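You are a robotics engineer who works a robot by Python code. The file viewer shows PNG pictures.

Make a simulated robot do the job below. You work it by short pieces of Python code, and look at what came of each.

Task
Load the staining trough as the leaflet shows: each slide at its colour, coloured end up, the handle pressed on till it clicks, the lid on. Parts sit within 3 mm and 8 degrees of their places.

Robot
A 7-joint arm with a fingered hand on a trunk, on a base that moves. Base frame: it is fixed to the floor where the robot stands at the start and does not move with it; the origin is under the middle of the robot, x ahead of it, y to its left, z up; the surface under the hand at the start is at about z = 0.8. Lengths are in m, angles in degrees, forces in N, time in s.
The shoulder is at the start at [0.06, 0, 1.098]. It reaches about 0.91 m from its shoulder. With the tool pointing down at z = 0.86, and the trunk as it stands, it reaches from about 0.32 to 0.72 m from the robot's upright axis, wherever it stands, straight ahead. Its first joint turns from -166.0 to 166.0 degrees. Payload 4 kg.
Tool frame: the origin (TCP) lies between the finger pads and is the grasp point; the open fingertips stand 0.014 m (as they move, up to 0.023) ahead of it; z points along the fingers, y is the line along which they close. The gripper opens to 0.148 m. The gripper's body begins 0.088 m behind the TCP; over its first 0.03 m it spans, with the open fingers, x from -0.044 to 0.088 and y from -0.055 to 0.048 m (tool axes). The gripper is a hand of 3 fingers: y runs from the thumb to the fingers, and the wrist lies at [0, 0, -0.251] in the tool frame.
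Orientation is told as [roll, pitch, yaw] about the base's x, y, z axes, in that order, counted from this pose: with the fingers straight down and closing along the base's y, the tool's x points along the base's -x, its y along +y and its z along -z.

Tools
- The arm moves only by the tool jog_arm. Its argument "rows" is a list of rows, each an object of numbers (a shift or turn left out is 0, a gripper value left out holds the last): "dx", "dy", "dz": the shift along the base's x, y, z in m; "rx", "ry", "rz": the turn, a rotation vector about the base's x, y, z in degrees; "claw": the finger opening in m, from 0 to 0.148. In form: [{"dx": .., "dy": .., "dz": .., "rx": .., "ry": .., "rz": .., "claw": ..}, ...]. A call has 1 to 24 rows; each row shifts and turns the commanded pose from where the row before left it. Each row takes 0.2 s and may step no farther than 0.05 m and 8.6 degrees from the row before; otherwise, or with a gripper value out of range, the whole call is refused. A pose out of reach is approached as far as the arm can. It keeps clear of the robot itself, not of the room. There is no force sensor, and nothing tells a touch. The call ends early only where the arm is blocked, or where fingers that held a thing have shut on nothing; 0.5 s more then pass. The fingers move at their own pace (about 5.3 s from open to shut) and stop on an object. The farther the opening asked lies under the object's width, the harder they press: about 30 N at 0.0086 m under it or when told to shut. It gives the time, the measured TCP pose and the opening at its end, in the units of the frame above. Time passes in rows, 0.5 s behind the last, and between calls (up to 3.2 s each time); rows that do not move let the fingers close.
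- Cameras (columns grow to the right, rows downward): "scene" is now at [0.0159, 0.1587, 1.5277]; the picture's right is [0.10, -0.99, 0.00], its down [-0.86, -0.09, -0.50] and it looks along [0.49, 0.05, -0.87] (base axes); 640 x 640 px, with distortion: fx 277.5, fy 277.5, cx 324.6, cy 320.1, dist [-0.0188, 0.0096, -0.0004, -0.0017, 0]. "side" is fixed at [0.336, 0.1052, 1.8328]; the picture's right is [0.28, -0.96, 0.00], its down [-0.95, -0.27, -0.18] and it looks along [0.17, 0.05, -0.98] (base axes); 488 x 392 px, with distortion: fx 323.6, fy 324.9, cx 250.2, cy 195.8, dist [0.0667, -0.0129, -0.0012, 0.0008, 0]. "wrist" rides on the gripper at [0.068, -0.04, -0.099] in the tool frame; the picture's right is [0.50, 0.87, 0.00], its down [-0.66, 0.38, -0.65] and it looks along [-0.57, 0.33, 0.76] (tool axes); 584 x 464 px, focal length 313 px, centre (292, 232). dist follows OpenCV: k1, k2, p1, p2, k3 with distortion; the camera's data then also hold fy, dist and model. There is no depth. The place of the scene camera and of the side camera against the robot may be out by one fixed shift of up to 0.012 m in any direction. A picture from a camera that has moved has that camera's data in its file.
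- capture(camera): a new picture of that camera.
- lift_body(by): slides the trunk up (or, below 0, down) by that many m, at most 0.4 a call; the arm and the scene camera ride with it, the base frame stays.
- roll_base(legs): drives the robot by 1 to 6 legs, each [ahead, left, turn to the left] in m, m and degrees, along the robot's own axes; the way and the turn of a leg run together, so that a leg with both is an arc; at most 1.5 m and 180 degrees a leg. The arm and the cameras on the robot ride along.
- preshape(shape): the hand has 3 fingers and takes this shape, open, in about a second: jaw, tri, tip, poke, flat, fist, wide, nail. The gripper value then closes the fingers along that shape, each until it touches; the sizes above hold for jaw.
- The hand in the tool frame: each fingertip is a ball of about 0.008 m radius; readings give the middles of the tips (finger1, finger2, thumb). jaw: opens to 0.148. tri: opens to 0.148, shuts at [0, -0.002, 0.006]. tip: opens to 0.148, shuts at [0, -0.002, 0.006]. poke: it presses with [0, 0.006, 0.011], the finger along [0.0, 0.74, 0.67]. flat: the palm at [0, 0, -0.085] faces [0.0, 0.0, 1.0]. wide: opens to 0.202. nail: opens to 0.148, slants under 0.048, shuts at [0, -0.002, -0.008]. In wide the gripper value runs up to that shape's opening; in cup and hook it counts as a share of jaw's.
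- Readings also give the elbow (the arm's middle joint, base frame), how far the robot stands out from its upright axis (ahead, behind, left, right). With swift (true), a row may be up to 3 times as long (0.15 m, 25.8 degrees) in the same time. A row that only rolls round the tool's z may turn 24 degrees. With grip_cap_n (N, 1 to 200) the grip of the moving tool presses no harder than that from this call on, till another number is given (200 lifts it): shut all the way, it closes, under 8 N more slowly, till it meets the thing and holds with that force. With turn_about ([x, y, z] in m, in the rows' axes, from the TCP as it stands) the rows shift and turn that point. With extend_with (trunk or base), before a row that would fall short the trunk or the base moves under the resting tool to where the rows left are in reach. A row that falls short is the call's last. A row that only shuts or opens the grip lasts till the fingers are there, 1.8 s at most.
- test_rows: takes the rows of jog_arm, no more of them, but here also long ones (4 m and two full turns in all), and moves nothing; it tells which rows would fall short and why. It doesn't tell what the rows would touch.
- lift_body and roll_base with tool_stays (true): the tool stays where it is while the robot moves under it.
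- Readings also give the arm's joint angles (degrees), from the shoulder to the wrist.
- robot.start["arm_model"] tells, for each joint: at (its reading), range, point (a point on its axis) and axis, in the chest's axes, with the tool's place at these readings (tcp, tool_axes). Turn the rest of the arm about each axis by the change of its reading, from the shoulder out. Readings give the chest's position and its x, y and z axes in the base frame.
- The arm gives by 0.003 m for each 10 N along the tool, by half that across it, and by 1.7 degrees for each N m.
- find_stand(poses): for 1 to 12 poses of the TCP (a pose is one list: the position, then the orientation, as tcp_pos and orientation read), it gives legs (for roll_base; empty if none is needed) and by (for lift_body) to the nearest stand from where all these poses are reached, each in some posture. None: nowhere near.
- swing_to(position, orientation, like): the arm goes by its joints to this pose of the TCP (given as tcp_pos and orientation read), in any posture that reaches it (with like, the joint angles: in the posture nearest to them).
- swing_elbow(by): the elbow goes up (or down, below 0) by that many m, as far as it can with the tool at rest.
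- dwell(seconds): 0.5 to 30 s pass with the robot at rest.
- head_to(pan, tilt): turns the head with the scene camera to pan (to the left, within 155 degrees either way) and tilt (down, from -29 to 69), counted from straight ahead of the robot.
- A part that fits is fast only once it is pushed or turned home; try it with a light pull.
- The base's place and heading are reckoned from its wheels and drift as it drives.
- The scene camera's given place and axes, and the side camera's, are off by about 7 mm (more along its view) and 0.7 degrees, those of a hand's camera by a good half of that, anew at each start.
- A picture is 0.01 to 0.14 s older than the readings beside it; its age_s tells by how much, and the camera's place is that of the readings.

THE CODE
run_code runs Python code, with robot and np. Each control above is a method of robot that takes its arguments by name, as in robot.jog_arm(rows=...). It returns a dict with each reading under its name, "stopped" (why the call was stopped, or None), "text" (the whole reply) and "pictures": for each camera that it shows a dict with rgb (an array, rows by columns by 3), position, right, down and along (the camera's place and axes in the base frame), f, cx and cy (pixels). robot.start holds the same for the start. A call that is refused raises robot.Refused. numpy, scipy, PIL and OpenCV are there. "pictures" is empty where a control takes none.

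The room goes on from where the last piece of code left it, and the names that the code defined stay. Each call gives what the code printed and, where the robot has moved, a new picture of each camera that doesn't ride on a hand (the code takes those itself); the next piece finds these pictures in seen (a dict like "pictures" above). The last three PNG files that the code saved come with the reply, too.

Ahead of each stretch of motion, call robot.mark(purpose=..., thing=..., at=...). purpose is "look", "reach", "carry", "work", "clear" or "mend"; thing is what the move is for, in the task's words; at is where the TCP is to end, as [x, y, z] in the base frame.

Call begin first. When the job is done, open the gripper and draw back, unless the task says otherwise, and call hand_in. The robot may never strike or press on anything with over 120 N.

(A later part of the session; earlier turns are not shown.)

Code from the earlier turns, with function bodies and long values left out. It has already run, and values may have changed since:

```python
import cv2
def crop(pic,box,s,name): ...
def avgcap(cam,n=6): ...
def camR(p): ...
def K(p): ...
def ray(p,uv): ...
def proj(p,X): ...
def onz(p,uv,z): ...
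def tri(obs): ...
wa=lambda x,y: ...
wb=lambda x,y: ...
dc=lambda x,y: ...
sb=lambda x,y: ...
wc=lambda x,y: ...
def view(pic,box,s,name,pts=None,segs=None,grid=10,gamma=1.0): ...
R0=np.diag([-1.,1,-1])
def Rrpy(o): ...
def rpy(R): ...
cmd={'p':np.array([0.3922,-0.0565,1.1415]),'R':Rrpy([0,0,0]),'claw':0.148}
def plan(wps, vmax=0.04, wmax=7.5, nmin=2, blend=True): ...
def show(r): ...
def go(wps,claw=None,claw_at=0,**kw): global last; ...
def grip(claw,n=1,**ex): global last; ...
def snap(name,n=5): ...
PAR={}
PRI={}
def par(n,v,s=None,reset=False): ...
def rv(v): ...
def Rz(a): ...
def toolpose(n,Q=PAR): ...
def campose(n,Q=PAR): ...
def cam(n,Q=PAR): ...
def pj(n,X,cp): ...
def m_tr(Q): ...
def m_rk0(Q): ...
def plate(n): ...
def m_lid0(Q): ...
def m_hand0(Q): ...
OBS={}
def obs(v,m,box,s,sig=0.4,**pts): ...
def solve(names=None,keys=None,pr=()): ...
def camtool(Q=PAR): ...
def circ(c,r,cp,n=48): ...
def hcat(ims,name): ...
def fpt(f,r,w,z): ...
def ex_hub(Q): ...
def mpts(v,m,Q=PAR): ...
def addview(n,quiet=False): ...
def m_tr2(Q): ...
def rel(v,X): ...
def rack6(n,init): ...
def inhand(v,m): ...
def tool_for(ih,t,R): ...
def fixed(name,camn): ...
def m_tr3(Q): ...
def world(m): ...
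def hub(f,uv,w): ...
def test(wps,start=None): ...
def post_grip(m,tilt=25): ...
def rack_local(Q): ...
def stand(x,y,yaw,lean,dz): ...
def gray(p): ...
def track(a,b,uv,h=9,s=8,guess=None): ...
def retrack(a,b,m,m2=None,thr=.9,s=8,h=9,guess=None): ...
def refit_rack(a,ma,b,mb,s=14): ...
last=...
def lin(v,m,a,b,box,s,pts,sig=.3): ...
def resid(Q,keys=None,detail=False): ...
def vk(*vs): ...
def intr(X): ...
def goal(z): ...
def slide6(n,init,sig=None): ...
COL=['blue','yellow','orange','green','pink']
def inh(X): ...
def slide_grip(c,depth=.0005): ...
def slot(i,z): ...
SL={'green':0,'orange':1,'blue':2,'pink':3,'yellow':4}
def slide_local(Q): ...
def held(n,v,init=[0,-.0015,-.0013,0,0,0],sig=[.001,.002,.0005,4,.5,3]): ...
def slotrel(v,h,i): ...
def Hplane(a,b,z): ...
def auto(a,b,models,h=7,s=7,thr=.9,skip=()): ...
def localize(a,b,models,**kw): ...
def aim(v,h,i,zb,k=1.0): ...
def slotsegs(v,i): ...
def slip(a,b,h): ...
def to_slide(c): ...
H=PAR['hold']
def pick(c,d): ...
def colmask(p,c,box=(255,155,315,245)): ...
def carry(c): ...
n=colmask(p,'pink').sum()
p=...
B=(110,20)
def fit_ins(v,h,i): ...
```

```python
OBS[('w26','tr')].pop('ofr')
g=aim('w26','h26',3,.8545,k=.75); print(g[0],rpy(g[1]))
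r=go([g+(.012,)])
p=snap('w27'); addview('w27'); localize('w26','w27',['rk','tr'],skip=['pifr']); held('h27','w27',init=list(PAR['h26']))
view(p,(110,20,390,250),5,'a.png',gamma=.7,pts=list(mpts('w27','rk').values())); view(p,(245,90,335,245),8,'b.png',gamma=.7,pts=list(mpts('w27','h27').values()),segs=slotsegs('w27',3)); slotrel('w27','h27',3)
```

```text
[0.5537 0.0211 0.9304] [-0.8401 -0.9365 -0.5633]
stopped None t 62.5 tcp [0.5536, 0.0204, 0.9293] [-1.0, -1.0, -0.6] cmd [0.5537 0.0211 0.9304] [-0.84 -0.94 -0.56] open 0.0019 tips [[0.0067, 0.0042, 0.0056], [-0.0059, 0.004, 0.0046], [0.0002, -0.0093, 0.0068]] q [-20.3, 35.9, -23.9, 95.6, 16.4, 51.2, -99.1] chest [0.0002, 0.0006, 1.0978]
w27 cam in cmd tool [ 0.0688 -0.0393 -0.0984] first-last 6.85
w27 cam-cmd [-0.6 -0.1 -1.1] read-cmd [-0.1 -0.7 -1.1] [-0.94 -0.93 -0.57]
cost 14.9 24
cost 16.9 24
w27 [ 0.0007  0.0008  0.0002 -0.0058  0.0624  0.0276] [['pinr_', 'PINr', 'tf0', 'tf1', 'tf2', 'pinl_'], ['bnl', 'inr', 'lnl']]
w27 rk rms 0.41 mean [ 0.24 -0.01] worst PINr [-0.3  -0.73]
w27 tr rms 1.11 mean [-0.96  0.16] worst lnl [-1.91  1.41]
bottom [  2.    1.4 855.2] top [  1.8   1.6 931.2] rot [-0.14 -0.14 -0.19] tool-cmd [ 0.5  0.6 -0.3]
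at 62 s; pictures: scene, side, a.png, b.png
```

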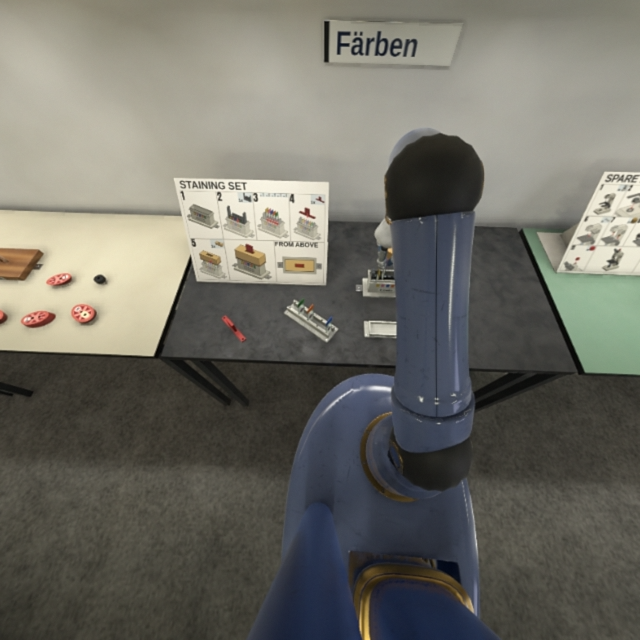

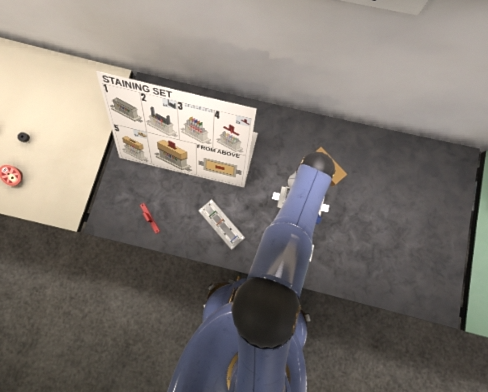

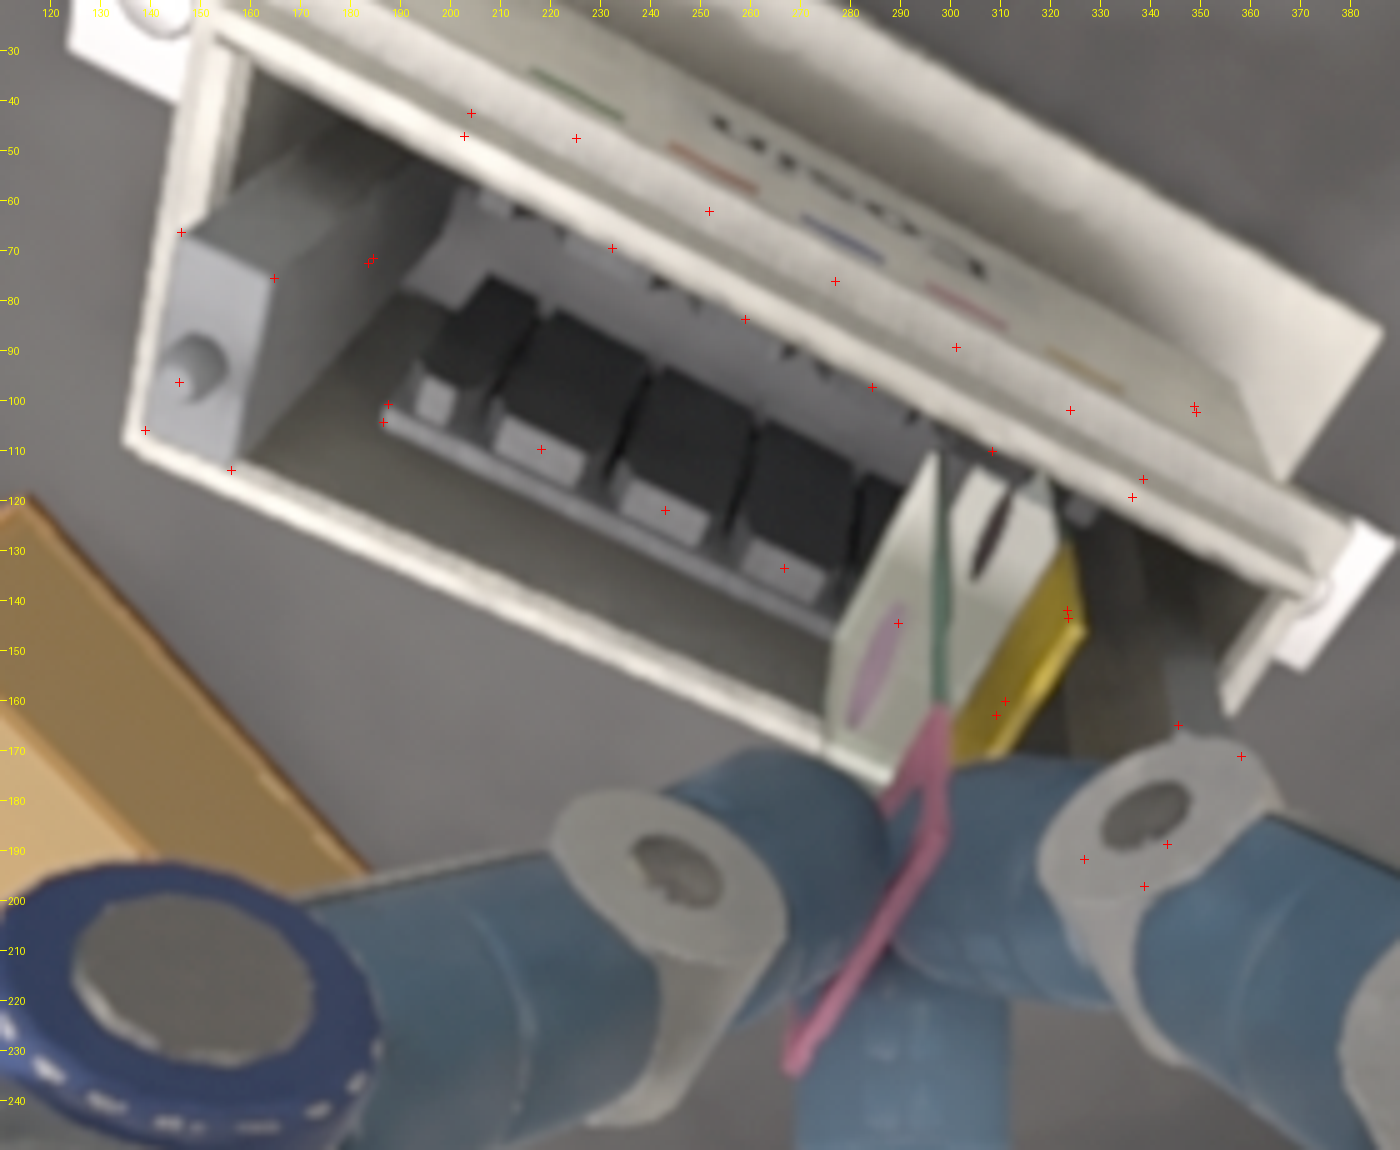

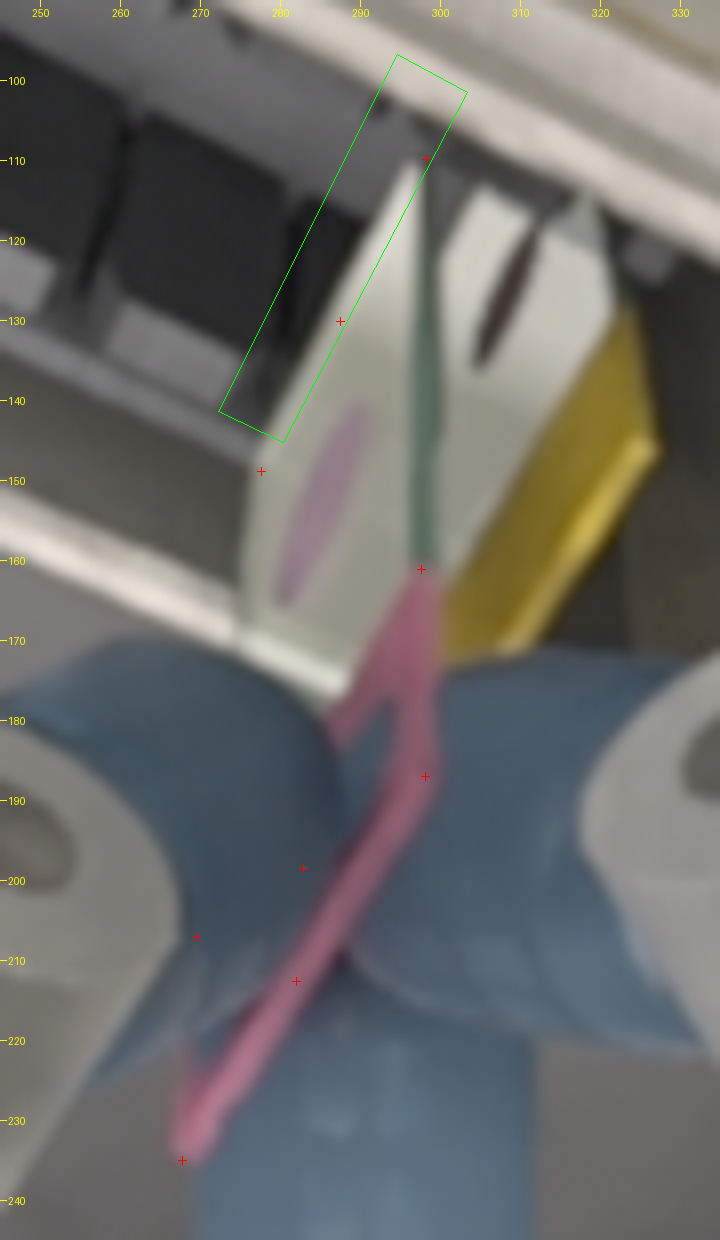

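```python
def insert(v,h,c,d,zb):
    p0=cmd['p']+np.array([d[0],d[1],0])
    go([(p0+[0,0,-.001],None,.002),(p0+[0,0,.8445-zb],None,.005)])
    p=snap(v+'a'); addview(v+'a')
    if slip(v,v+'a',h)<3:
        go([(p0+[0,-.0004,.8128-zb],None,.010)])
        p=snap(v+'b'); addview(v+'b'); slip(v,v+'b',h)
    view(p,(110,20,390,250),5,'a.png',gamma=.7,pts=list(mpts(v,h).values()))
insert('w27','h27','pink',[-.0016,-.0011],.8548)
```

```text
stopped None t 63.5 tcp [0.5517, 0.0197, 0.9192] [-1.0, -1.0, -0.6] cmd [0.5521 0.02   0.9201] [-0.84 -0.94 -0.56] open 0.0019 tips [[0.0067, 0.0042, 0.0056], [-0.0059, 0.004, 0.0046], [0.0002, -0.0093, 0.0068]] q [-19.9, 36.5, -23.4, 96.6, 16.8, 49.6, -99.5] chest [0.0002, 0.0005, 1.0978]
w27a cam in cmd tool [ 0.0684 -0.0412 -0.0994] first-last 3.51
w27a cam-cmd [-0.2 -2.2 -0.2] read-cmd [-0.4 -0.3 -0.9] [-0.97 -0.9  -0.63]
slip px [[-0.2, 0.2], [-0.2, 0.2], [0.0, 0.6]]
stopped None t 64.9 tcp [0.5511, 0.0181, 0.8891] [-0.9, -1.0, -0.6] cmd [0.5521 0.0196 0.8884] [-0.84 -0.94 -0.56] open 0.0024 tips [[0.0054, 0.0019, 0.0052], [-0.0059, 0.004, 0.0046], [0.0002, -0.0093, 0.0068]] q [-18.6, 39.5, -21.7, 97.6, 17.8, 45.5, -100.4] chest [-0.0001, 0.0002, 1.0979]
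w27b cam in cmd tool [ 0.0688 -0.041  -0.0986] first-last 5.27
w27b cam-cmd [-0.5 -1.7 -0.8] read-cmd [-1.  -1.5  0.7] [-0.87 -0.93 -0.6 ]
slip px [[-1.6, 0.4], [-1.2, 0.8], [1.0, -1.2]]
at 65 s; pictures: scene, side, a.png
```

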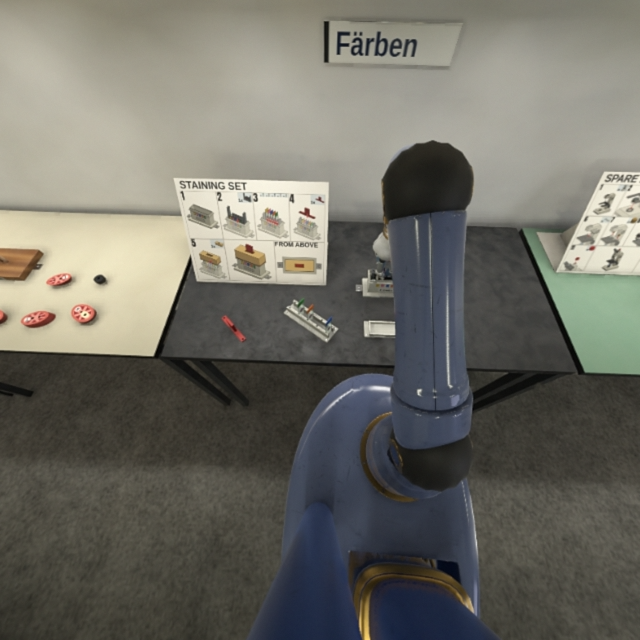

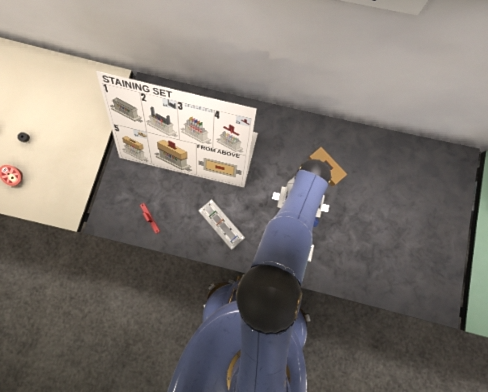

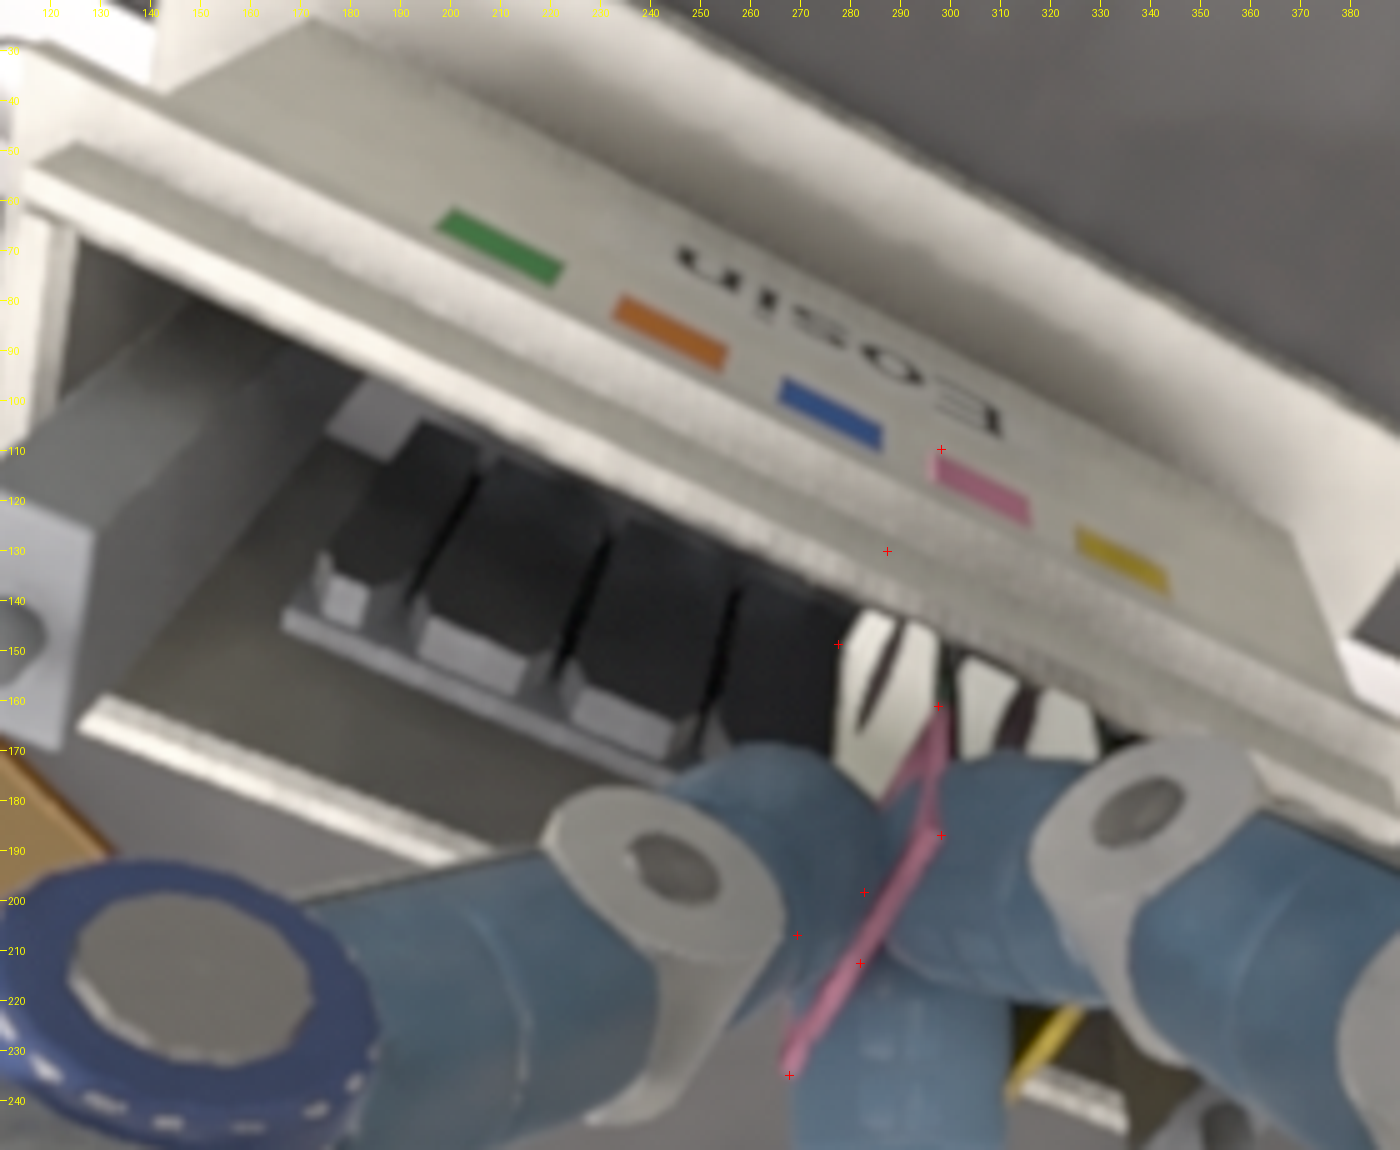

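```python
def release(c,dy=-.002):
    global last
    robot.mark(purpose='clear',thing=c+' slide',at=list(map(float,cmd['p']+[0,dy,.025])))
    rows=[dict(claw=.012,dy=dy*.15,dz=.0002),dict(dy=dy*.3,dz=.0004),dict(dy=dy*.3,dz=.0006),dict(dy=dy*.25,dz=.0008)]
    r=robot.jog_arm(rows=rows); cmd['p']=cmd['p']+[0,dy,.002]; last=r; show(r)
release('pink')
p=snap('w28'); addview('w28'); view(p,(190,80,370,260),5,'a.png',gamma=.7)
if last['opening']>.009:
    to_slide('blue')
    p=snap('w29'); addview('w29'); view(p,(200,0,540,260),4,'b.png',gamma=.8,pts=[u for c in ['blue','orange','green'] for k,u in mpts('w29',c).items() if k in('tn','tf')]+list(mpts('w29','hold').values()))
    view(p,(250,120,330,220),8,'c.png',gamma=.8)
```

```text
stopped None t 66.7 tcp [0.5518, 0.0164, 0.888] [-0.9, -1.0, -0.7] cmd [0.5521 0.0176 0.8904] [-0.84 -0.94 -0.56] open 0.0119 tips [[0.0115, 0.0058, 0.0064], [-0.0123, 0.0076, 0.0058], [-0.0002, -0.0144, 0.0058]] q [-18.3, 39.3, -21.7, 97.7, 17.8, 45.5, -100.7] chest [0.0001, 0.0005, 1.0978]
w28 cam in cmd tool [ 0.0697 -0.0412 -0.098 ] first-last 5.15
w28 cam-cmd [-1.2 -1.9 -1.3] read-cmd [-0.3 -1.2 -2.4] [-0.87 -0.96 -0.64]
stopped None t 69.1 tcp [0.377, 0.1703, 0.9059] [0.0, 0.0, -32.0] cmd [0.377  0.1699 0.9058] [  0.     0.   -32.12] open 0.0177 tips [[0.0151, 0.008, 0.0055], [-0.0156, 0.0092, 0.0063], [-0.0004, -0.0171, 0.0063]] q [-53.2, 21.8, -28.4, 126.0, 17.7, 36.1, -45.9] chest [0.0002, 0.0004, 1.0979]
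w29 cam in cmd tool [ 0.0684 -0.0395 -0.1005] first-last 0.87
w29 cam-cmd [-0.3  0.3  1. ] read-cmd [-0.   0.4  0.1] [ -0.     0.07 -32.07]
at 69 s; pictures: scene, side, a.png, b.png, c.png
```

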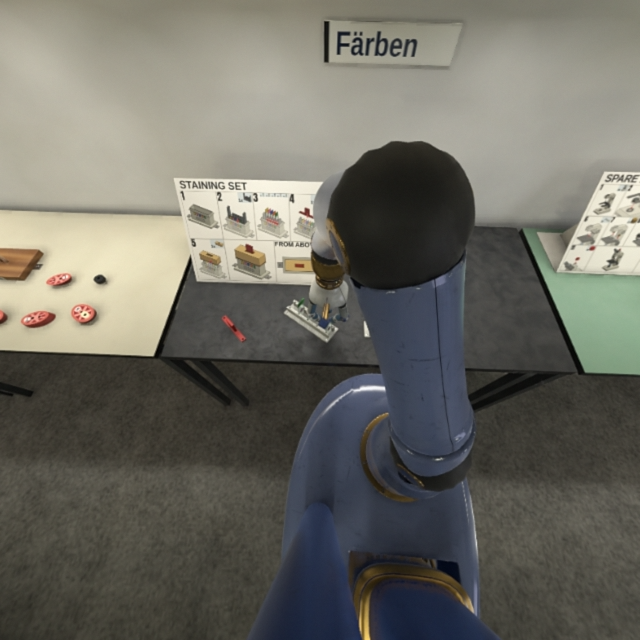

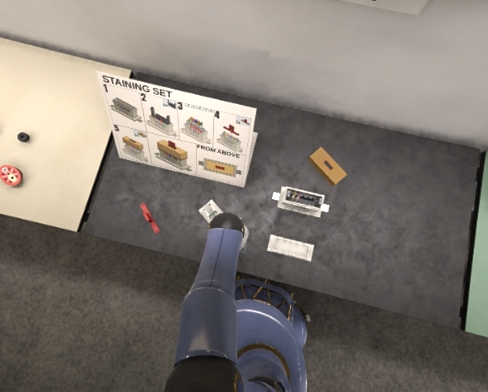

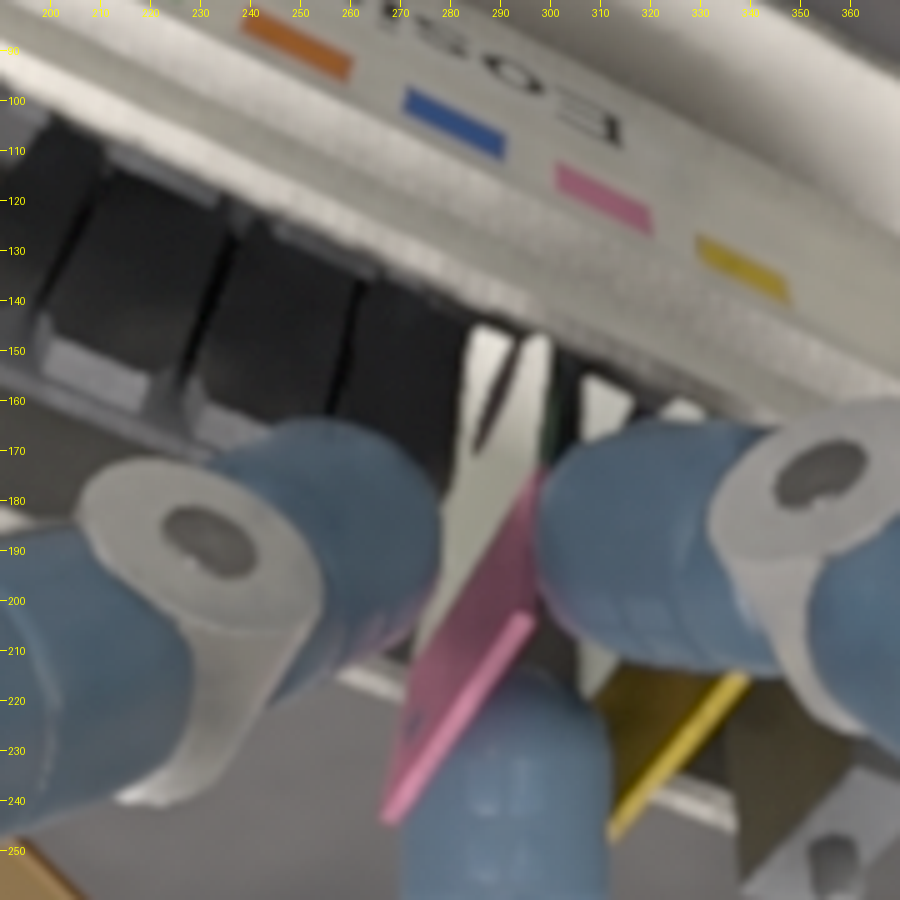

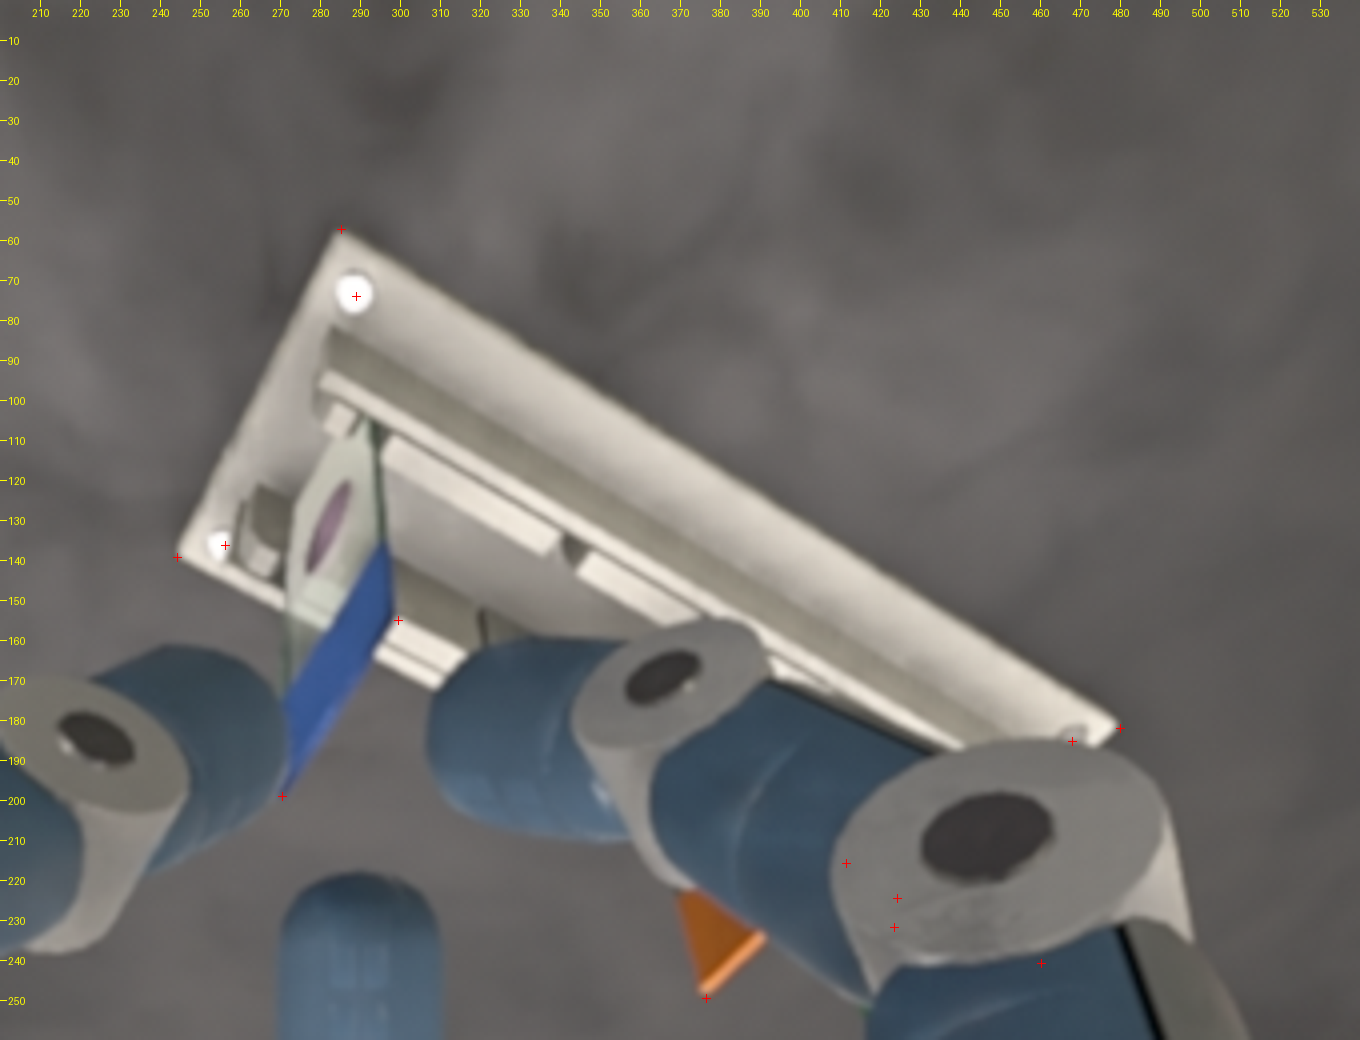

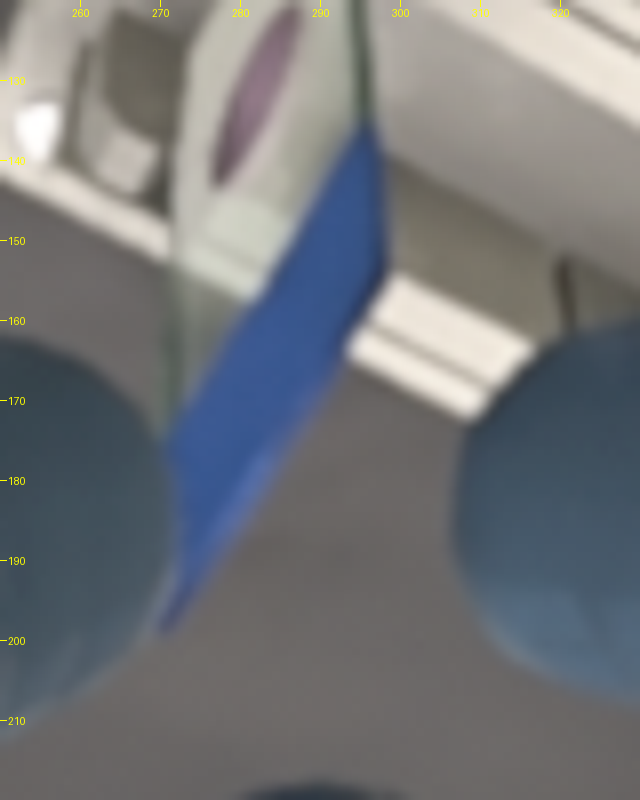

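```python
view(fixed('D29','side'),(270,180,335,220),14,'a.png',gamma=.7)
PRI['w29']=PRI['w23']
obs('w29','blue',(250,120),8,.4,tn=(381,272),tf=(158,630,.7),cn=(362,120)); obs('w29','hold',(200,0),4,.4,snr=(354,292),nr=(338,227),nl=(1122,726),fr=(175,553)); obs('w29','orange',(200,0),4,.4,tf=(703,994))
PRI['blue']=(PAR['blue']*[1,1,0,0,0,1]+[0,0,.8828,0,0,0],np.array([.002,.002,.0002,2,.2,.6]))
solve(names=['w29','blue'],keys=vk('w29')+[('w17','blue')],pr='all'); d=rel('w29',PAR['blue'][:3]); e=toolpose('w29')[0]-cmd['p']; print(d,e,inh(PAR['blue'][:3]))
def pickvec(v,c):
    d=rel(v,PAR[c][:3]); e=toolpose(v)[0]-cmd['p']; j=COL.index(c); lean=inh(PAR[c][:3])[1]-(j-2)*.0340
    return d+[0,.0026-lean*.7,-.0003]+cmd['R'].T@((e-[-.0004,-.0006,-.0004])*.5)
d=pickvec('w29','blue'); print(d)
pick('blue',d); p=snap('w30'); addview('w30'); n=colmask(p,'blue').sum(); print(n); view(p,(245,90,335,245),6,'c.png',gamma=.7)
```

```text
side noise 0.582051867961135
w29 [ 0.0005  0.0007  0.0002 -0.1349  0.0074 -0.0813] +- [0.0002 0.0002 0.0003 0.0893 0.086  0.077 ]
blue [  0.3755   0.1679   0.8826  -1.923    0.0078 -31.8148] +- [0.0002 0.0001 0.0002 0.7939 0.1941 0.37  ]
cost 16.2 32
[ 0.0001 -0.0033  0.0237] [0.0004 0.0008 0.0005] [-0.0005 -0.066   0.8826]
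[ 0.0001 -0.0013  0.023 ]
stopped None t 70.2 tcp [0.3763, 0.1667, 0.883] [0.0, 0.1, -32.0] cmd [0.3762 0.1688 0.8828] [  0.     0.   -32.12] open 0.0177 tips [[0.0151, 0.008, 0.0055], [-0.0156, 0.0092, 0.0063], [-0.0004, -0.0171, 0.0063]] q [-50.4, 24.9, -25.8, 127.0, 20.6, 32.2, -48.9] chest [0.0001, 0.0005, 1.0978]
stopped None t 71.5 tcp [0.3764, 0.1669, 0.8826] [0.0, 0.3, -31.9] cmd [0.3762 0.1688 0.8828] [  0.     0.   -32.12] open 0.0011 tips [[0.0059, 0.0042, 0.0065], [-0.0061, 0.004, 0.005], [-0.0002, -0.0089, 0.006]] q [-50.4, 24.9, -25.8, 127.0, 20.6, 32.1, -49.0] chest [0.0001, 0.0005, 1.0978]
w30 cam in cmd tool [ 0.0676 -0.0411 -0.098 ] first-last 4.4
w30 cam-cmd [-0.6 -1.3 -1.7] read-cmd [ 0.2 -1.9 -0.2] [  0.02   0.21 -32.03]
614
at 72 s; pictures: scene, side, a.png, c.png
```

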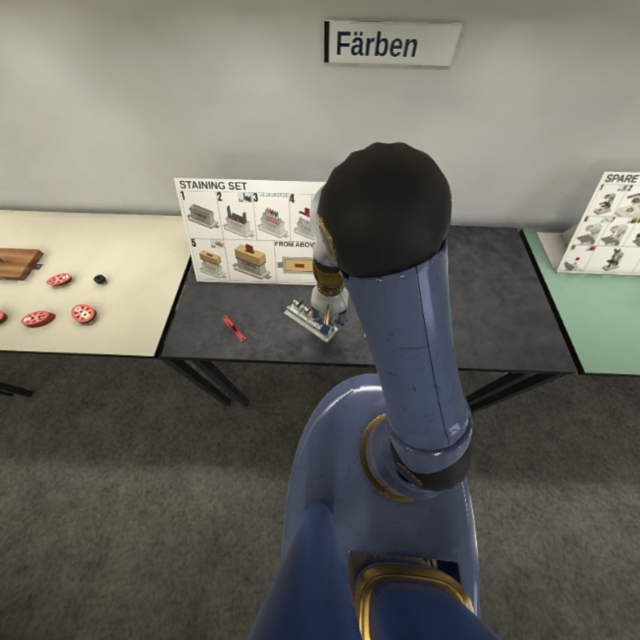

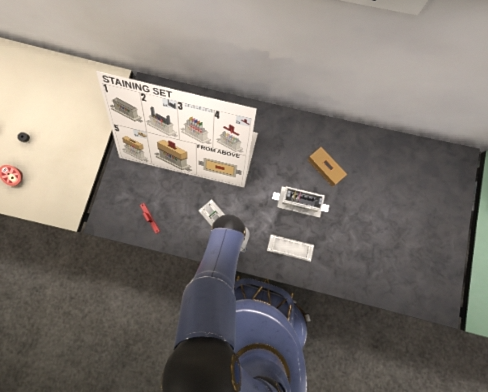

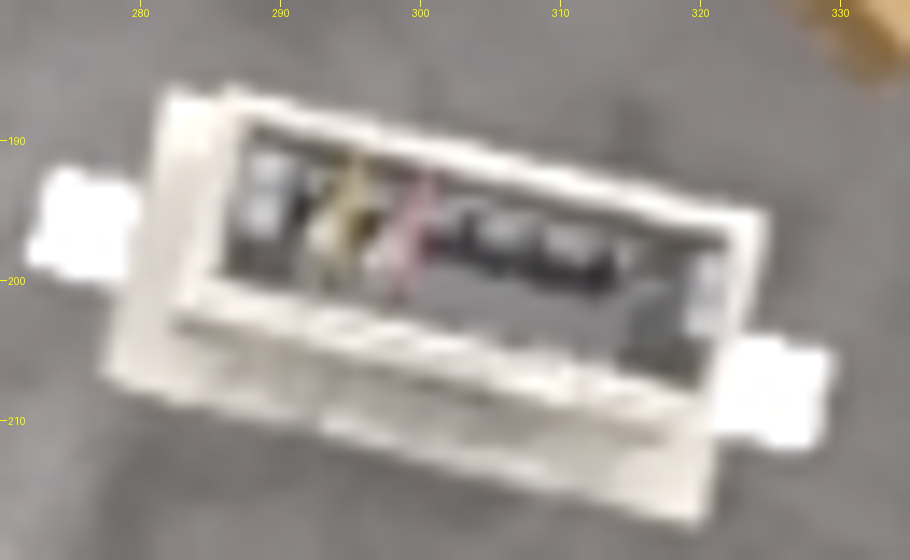

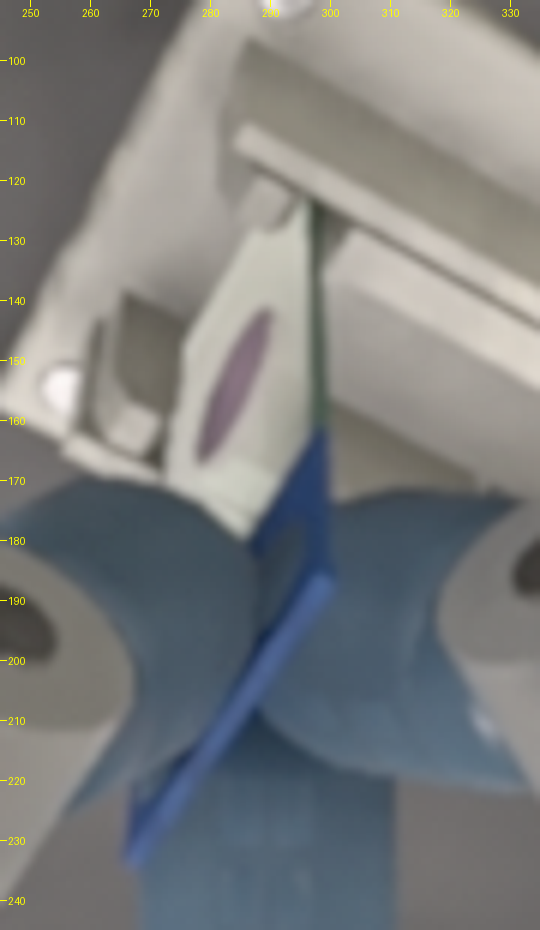

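```python
carry('blue'); p=snap('w31'); addview('w31'); localize('w26','w31',['rk','tr'],skip=['pifr'])
view(p,(130,20,410,250),5,'a.png',gamma=.7,pts=list(mpts('w31','rk').values())); view(p,(245,90,345,245),9,'b.png',gamma=.7)
```

```text
stopped None t 74.5 tcp [0.5515, 0.0041, 0.9509] [-2.0, -0.9, 1.9] cmd [0.5538 0.0054 0.9514] [-1.79 -0.72  1.68] open 0.0011 tips [[0.0057, 0.0031, 0.006], [-0.0061, 0.004, 0.005], [-0.0002, -0.0089, 0.006]] q [-22.1, 34.5, -28.5, 95.0, 17.1, 54.2, -103.7] chest [0.0001, 0.0005, 1.0977]
w31 cam in cmd tool [ 0.0693 -0.0411 -0.0993] first-last 2.33
w31 cam-cmd [-1.  -1.6  0. ] read-cmd [-2.3 -1.3 -0.5] [-1.9  -0.78  1.81]
cost 39.1 24
cost 33.4 22
w31 [ 0.0005  0.0003 -0.0002 -0.0655  0.0352 -0.07  ] [['ponr', 'pinr_', 'PINr', 'tf0', 'tf1', 'pinl_'], ['bnl', 'inr']]
w31 rk rms 0.66 mean [0.16 0.27] worst ponr [1.45 0.32]
w31 tr rms 1.54 mean [-0.51 -1.96] worst inr [-1.3  -1.94]
at 74 s; pictures: scene, side, a.png, b.png
```

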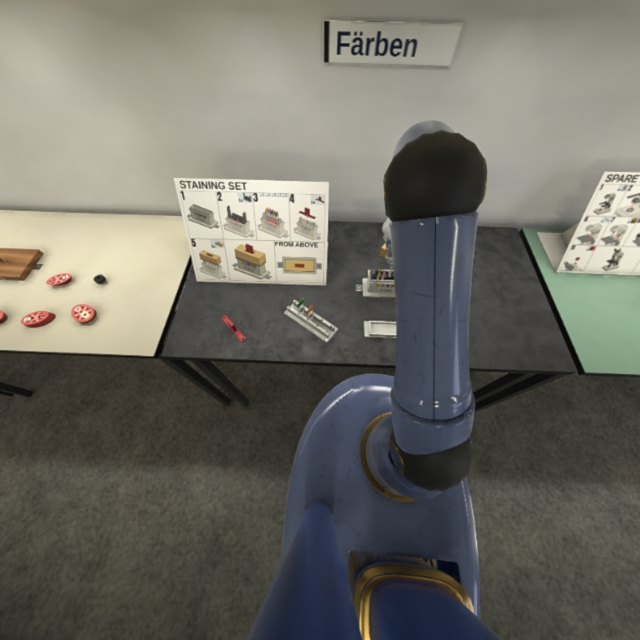

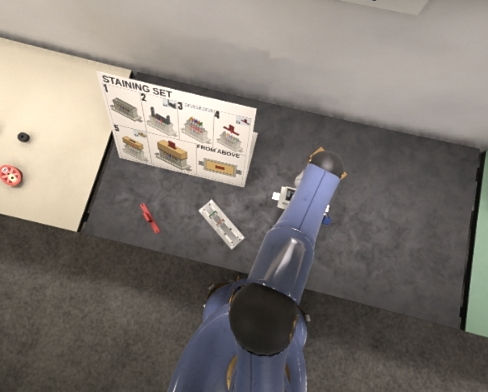

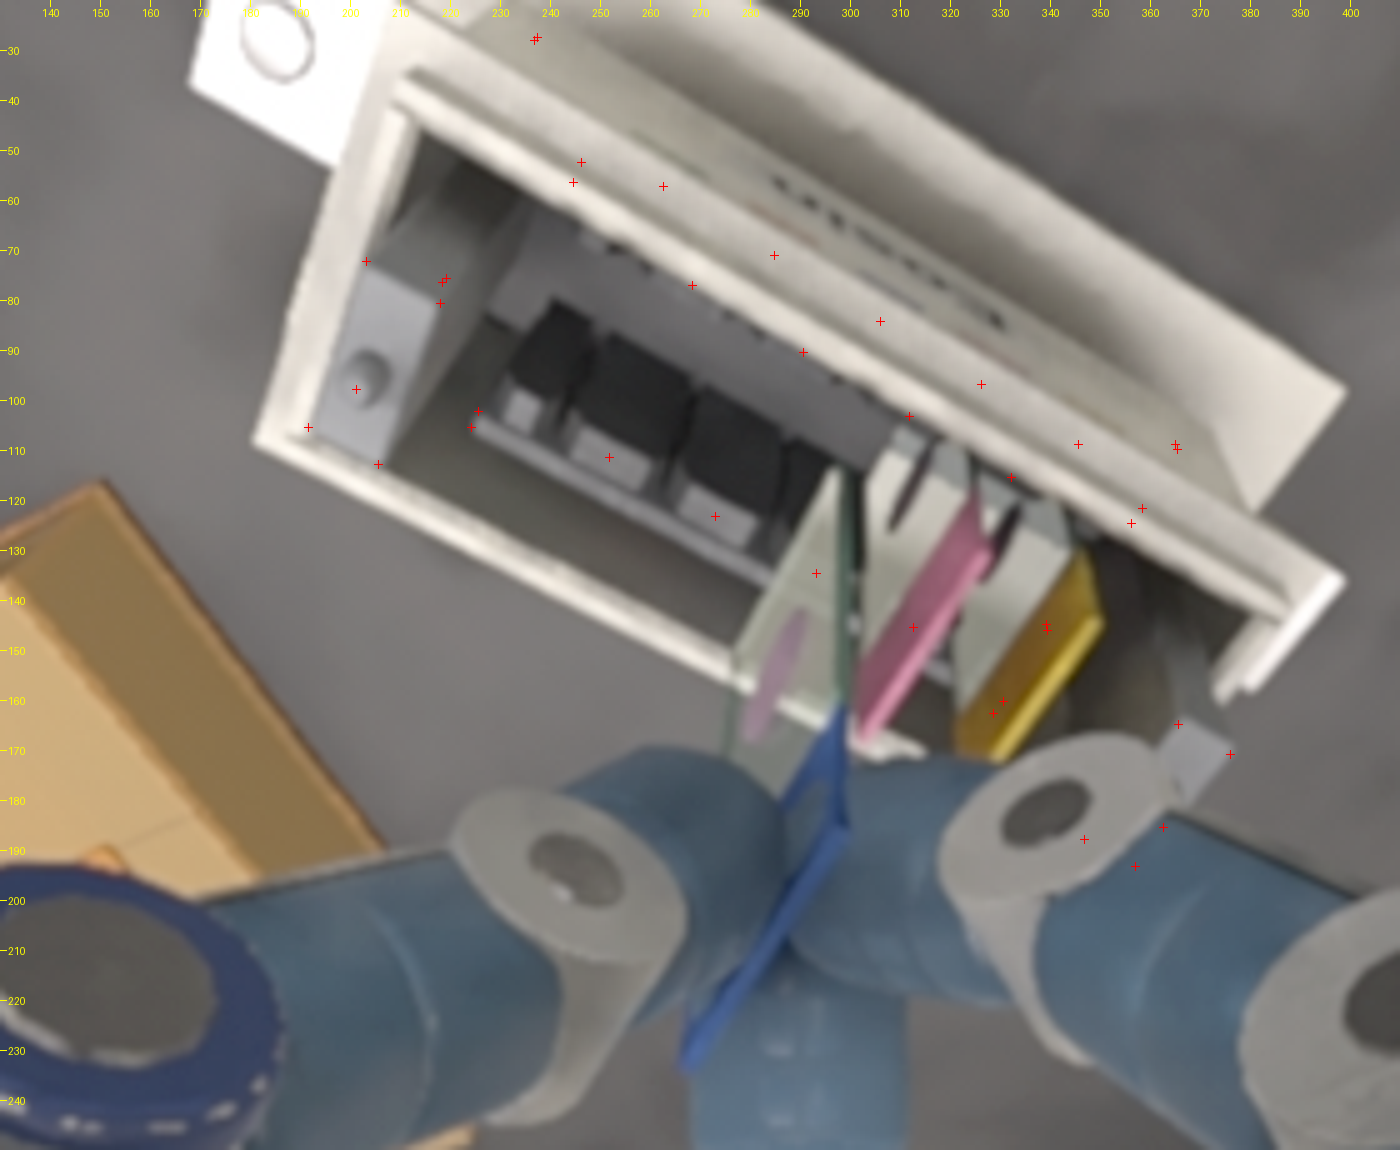

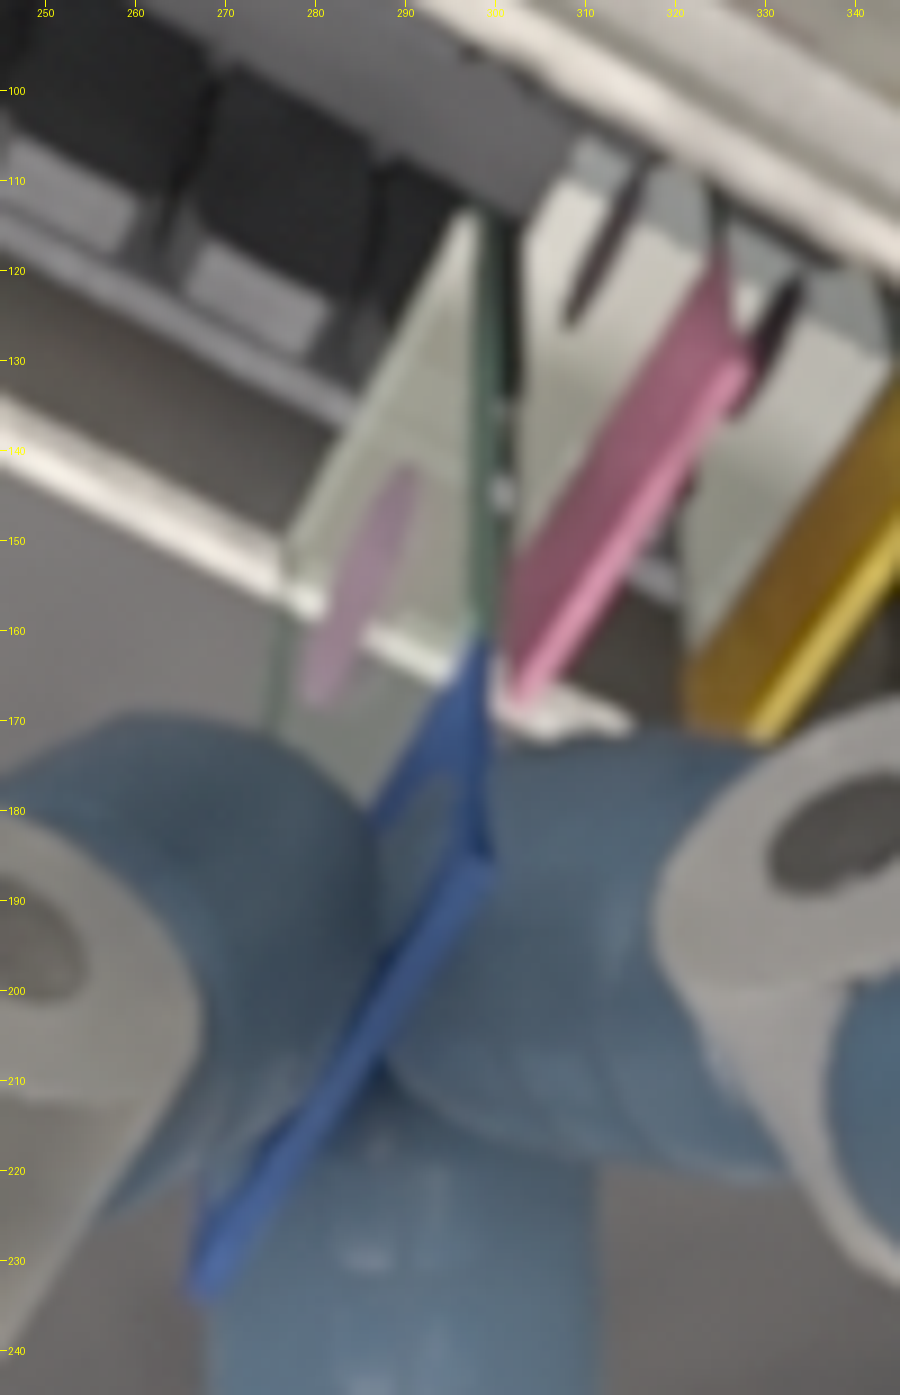

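```python
B=(130,20); OBS[('w31','rk')]={}; OBS[('w31','tr')]={}
obs('w31','rk',B,5,.35,ponr=(366,260),pinr_=(441,301),PINr=(356,387),tf0=(611,458),tf1=(717,516),pinl_=(1180,715),ponl=(1237,748),wofr=(471,430,.5))
obs('w31','tr',B,5,.4,bnl=(1349,391),inr=(420,122),sr=(277,40,.6))
lin('w31','tr','ofr','ofl',B,5,[(300,466),(700,669)],.5)
held('h31','w31',init=[0,-.0028,-.0004,0,0,0]); obs('w31','h31',(245,90),9,.35,bn=(486,205,.5),bf=(284,545,.7),cn=(477,636),tn=(477,860),tf=(201,1297))
fit_ins('w31','h31',2)
OFF=np.array([.0003,.0003,.0005])
g=aim('w31','h31',2,.8545,k=.3); print(g[0],rpy(g[1]))
r=go([g+(.012,)])
p=snap('w32'); addview('w32'); localize('w31','w32',['rk','tr'],skip=['pifr']); held('h32','w32',init=list(PAR['h31']))
view(p,(130,20,410,250),5,'a.png',gamma=.7,pts=list(mpts('w32','rk').values())); view(p,(245,90,335,245),8,'b.png',gamma=.7,pts=list(mpts('w32','h32').values()),segs=slotsegs('w32',2)); slotrel('w32','h32',2)
```

```text
w31 [-0.0001 -0.0005  0.0001 -0.0829  0.1485  0.0422] +- [0.0003 0.0002 0.0003 0.093  0.1067 0.0846]
h31 [-0.0001 -0.0032 -0.0004  1.6191 -0.3692  1.7871] +- [0.0002 0.0002 0.0004 0.2163 0.1989 0.3961]
rk [ 0.552   0.0012  0.8888  0.0025 -0.0177  2.7545] +- [0.0002 0.0002 0.0003 0.0491 0.0501 0.1427]
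cost 11.8 52
w31 rk rms 0.29 mean [ 0.03 -0.02] worst pinl_ [0.43 0.53]
w31 tr rms 0.28 mean [-0.05 -0.2 ] worst bnl [ 0.08 -0.46]
w31 h31 rms 0.44 mean [0.16 0.  ] worst bf [1.16 0.34]
w31 tr ofr ofl -0.04 0.04
bottom [  2.3  -0.7 875.9] top [  1.1  -0.2 951.9] rot [-0.37 -0.94  0.89] tool-cmd [-1.  -1.2 -0. ]
rack in trough [-0.0008  0.0007  0.8888]
[0.5524 0.005  0.9304] [-1.4458  0.2369  0.7923]
stopped None t 75.3 tcp [0.551, 0.0046, 0.9295] [-1.6, 0.4, 0.9] cmd [0.5524 0.005  0.9304] [-1.45  0.24  0.79] open 0.0012 tips [[0.0057, 0.0031, 0.006], [-0.0061, 0.004, 0.005], [-0.0002, -0.0089, 0.006]] q [-21.1, 36.8, -27.4, 95.3, 18.1, 52.9, -103.5] chest [0.0004, 0.0005, 1.0976]
w32 cam in cmd tool [ 0.0701 -0.0394 -0.0981] first-last 3.19
w32 cam-cmd [-1.9 -0.3 -1.5] read-cmd [-1.4 -0.4 -0.9] [-1.56  0.34  0.83]
cost 8.7 24
cost 7.7 24
w32 [-0.0004  0.0003  0.0003 -0.0448  0.1516  0.109 ] [['ponr', 'pinr_', 'PINr', 'tf0', 'tf1', 'wofr'], ['bnl', 'inr', 'sr']]
w32 rk rms 0.38 mean [ 0.05 -0.06] worst ponr [-0.74 -0.21]
w32 tr rms 0.16 mean [-0.03 -0.07] worst bnl [-0.12 -0.25]
bottom [ -0.9   0.8 854.6] top [ -0.7   0.8 930.6] rot [ 0.04  0.17 -0.03] tool-cmd [-1.2  0.2 -0.3]
at 75 s; pictures: scene, side, a.png, b.png
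```

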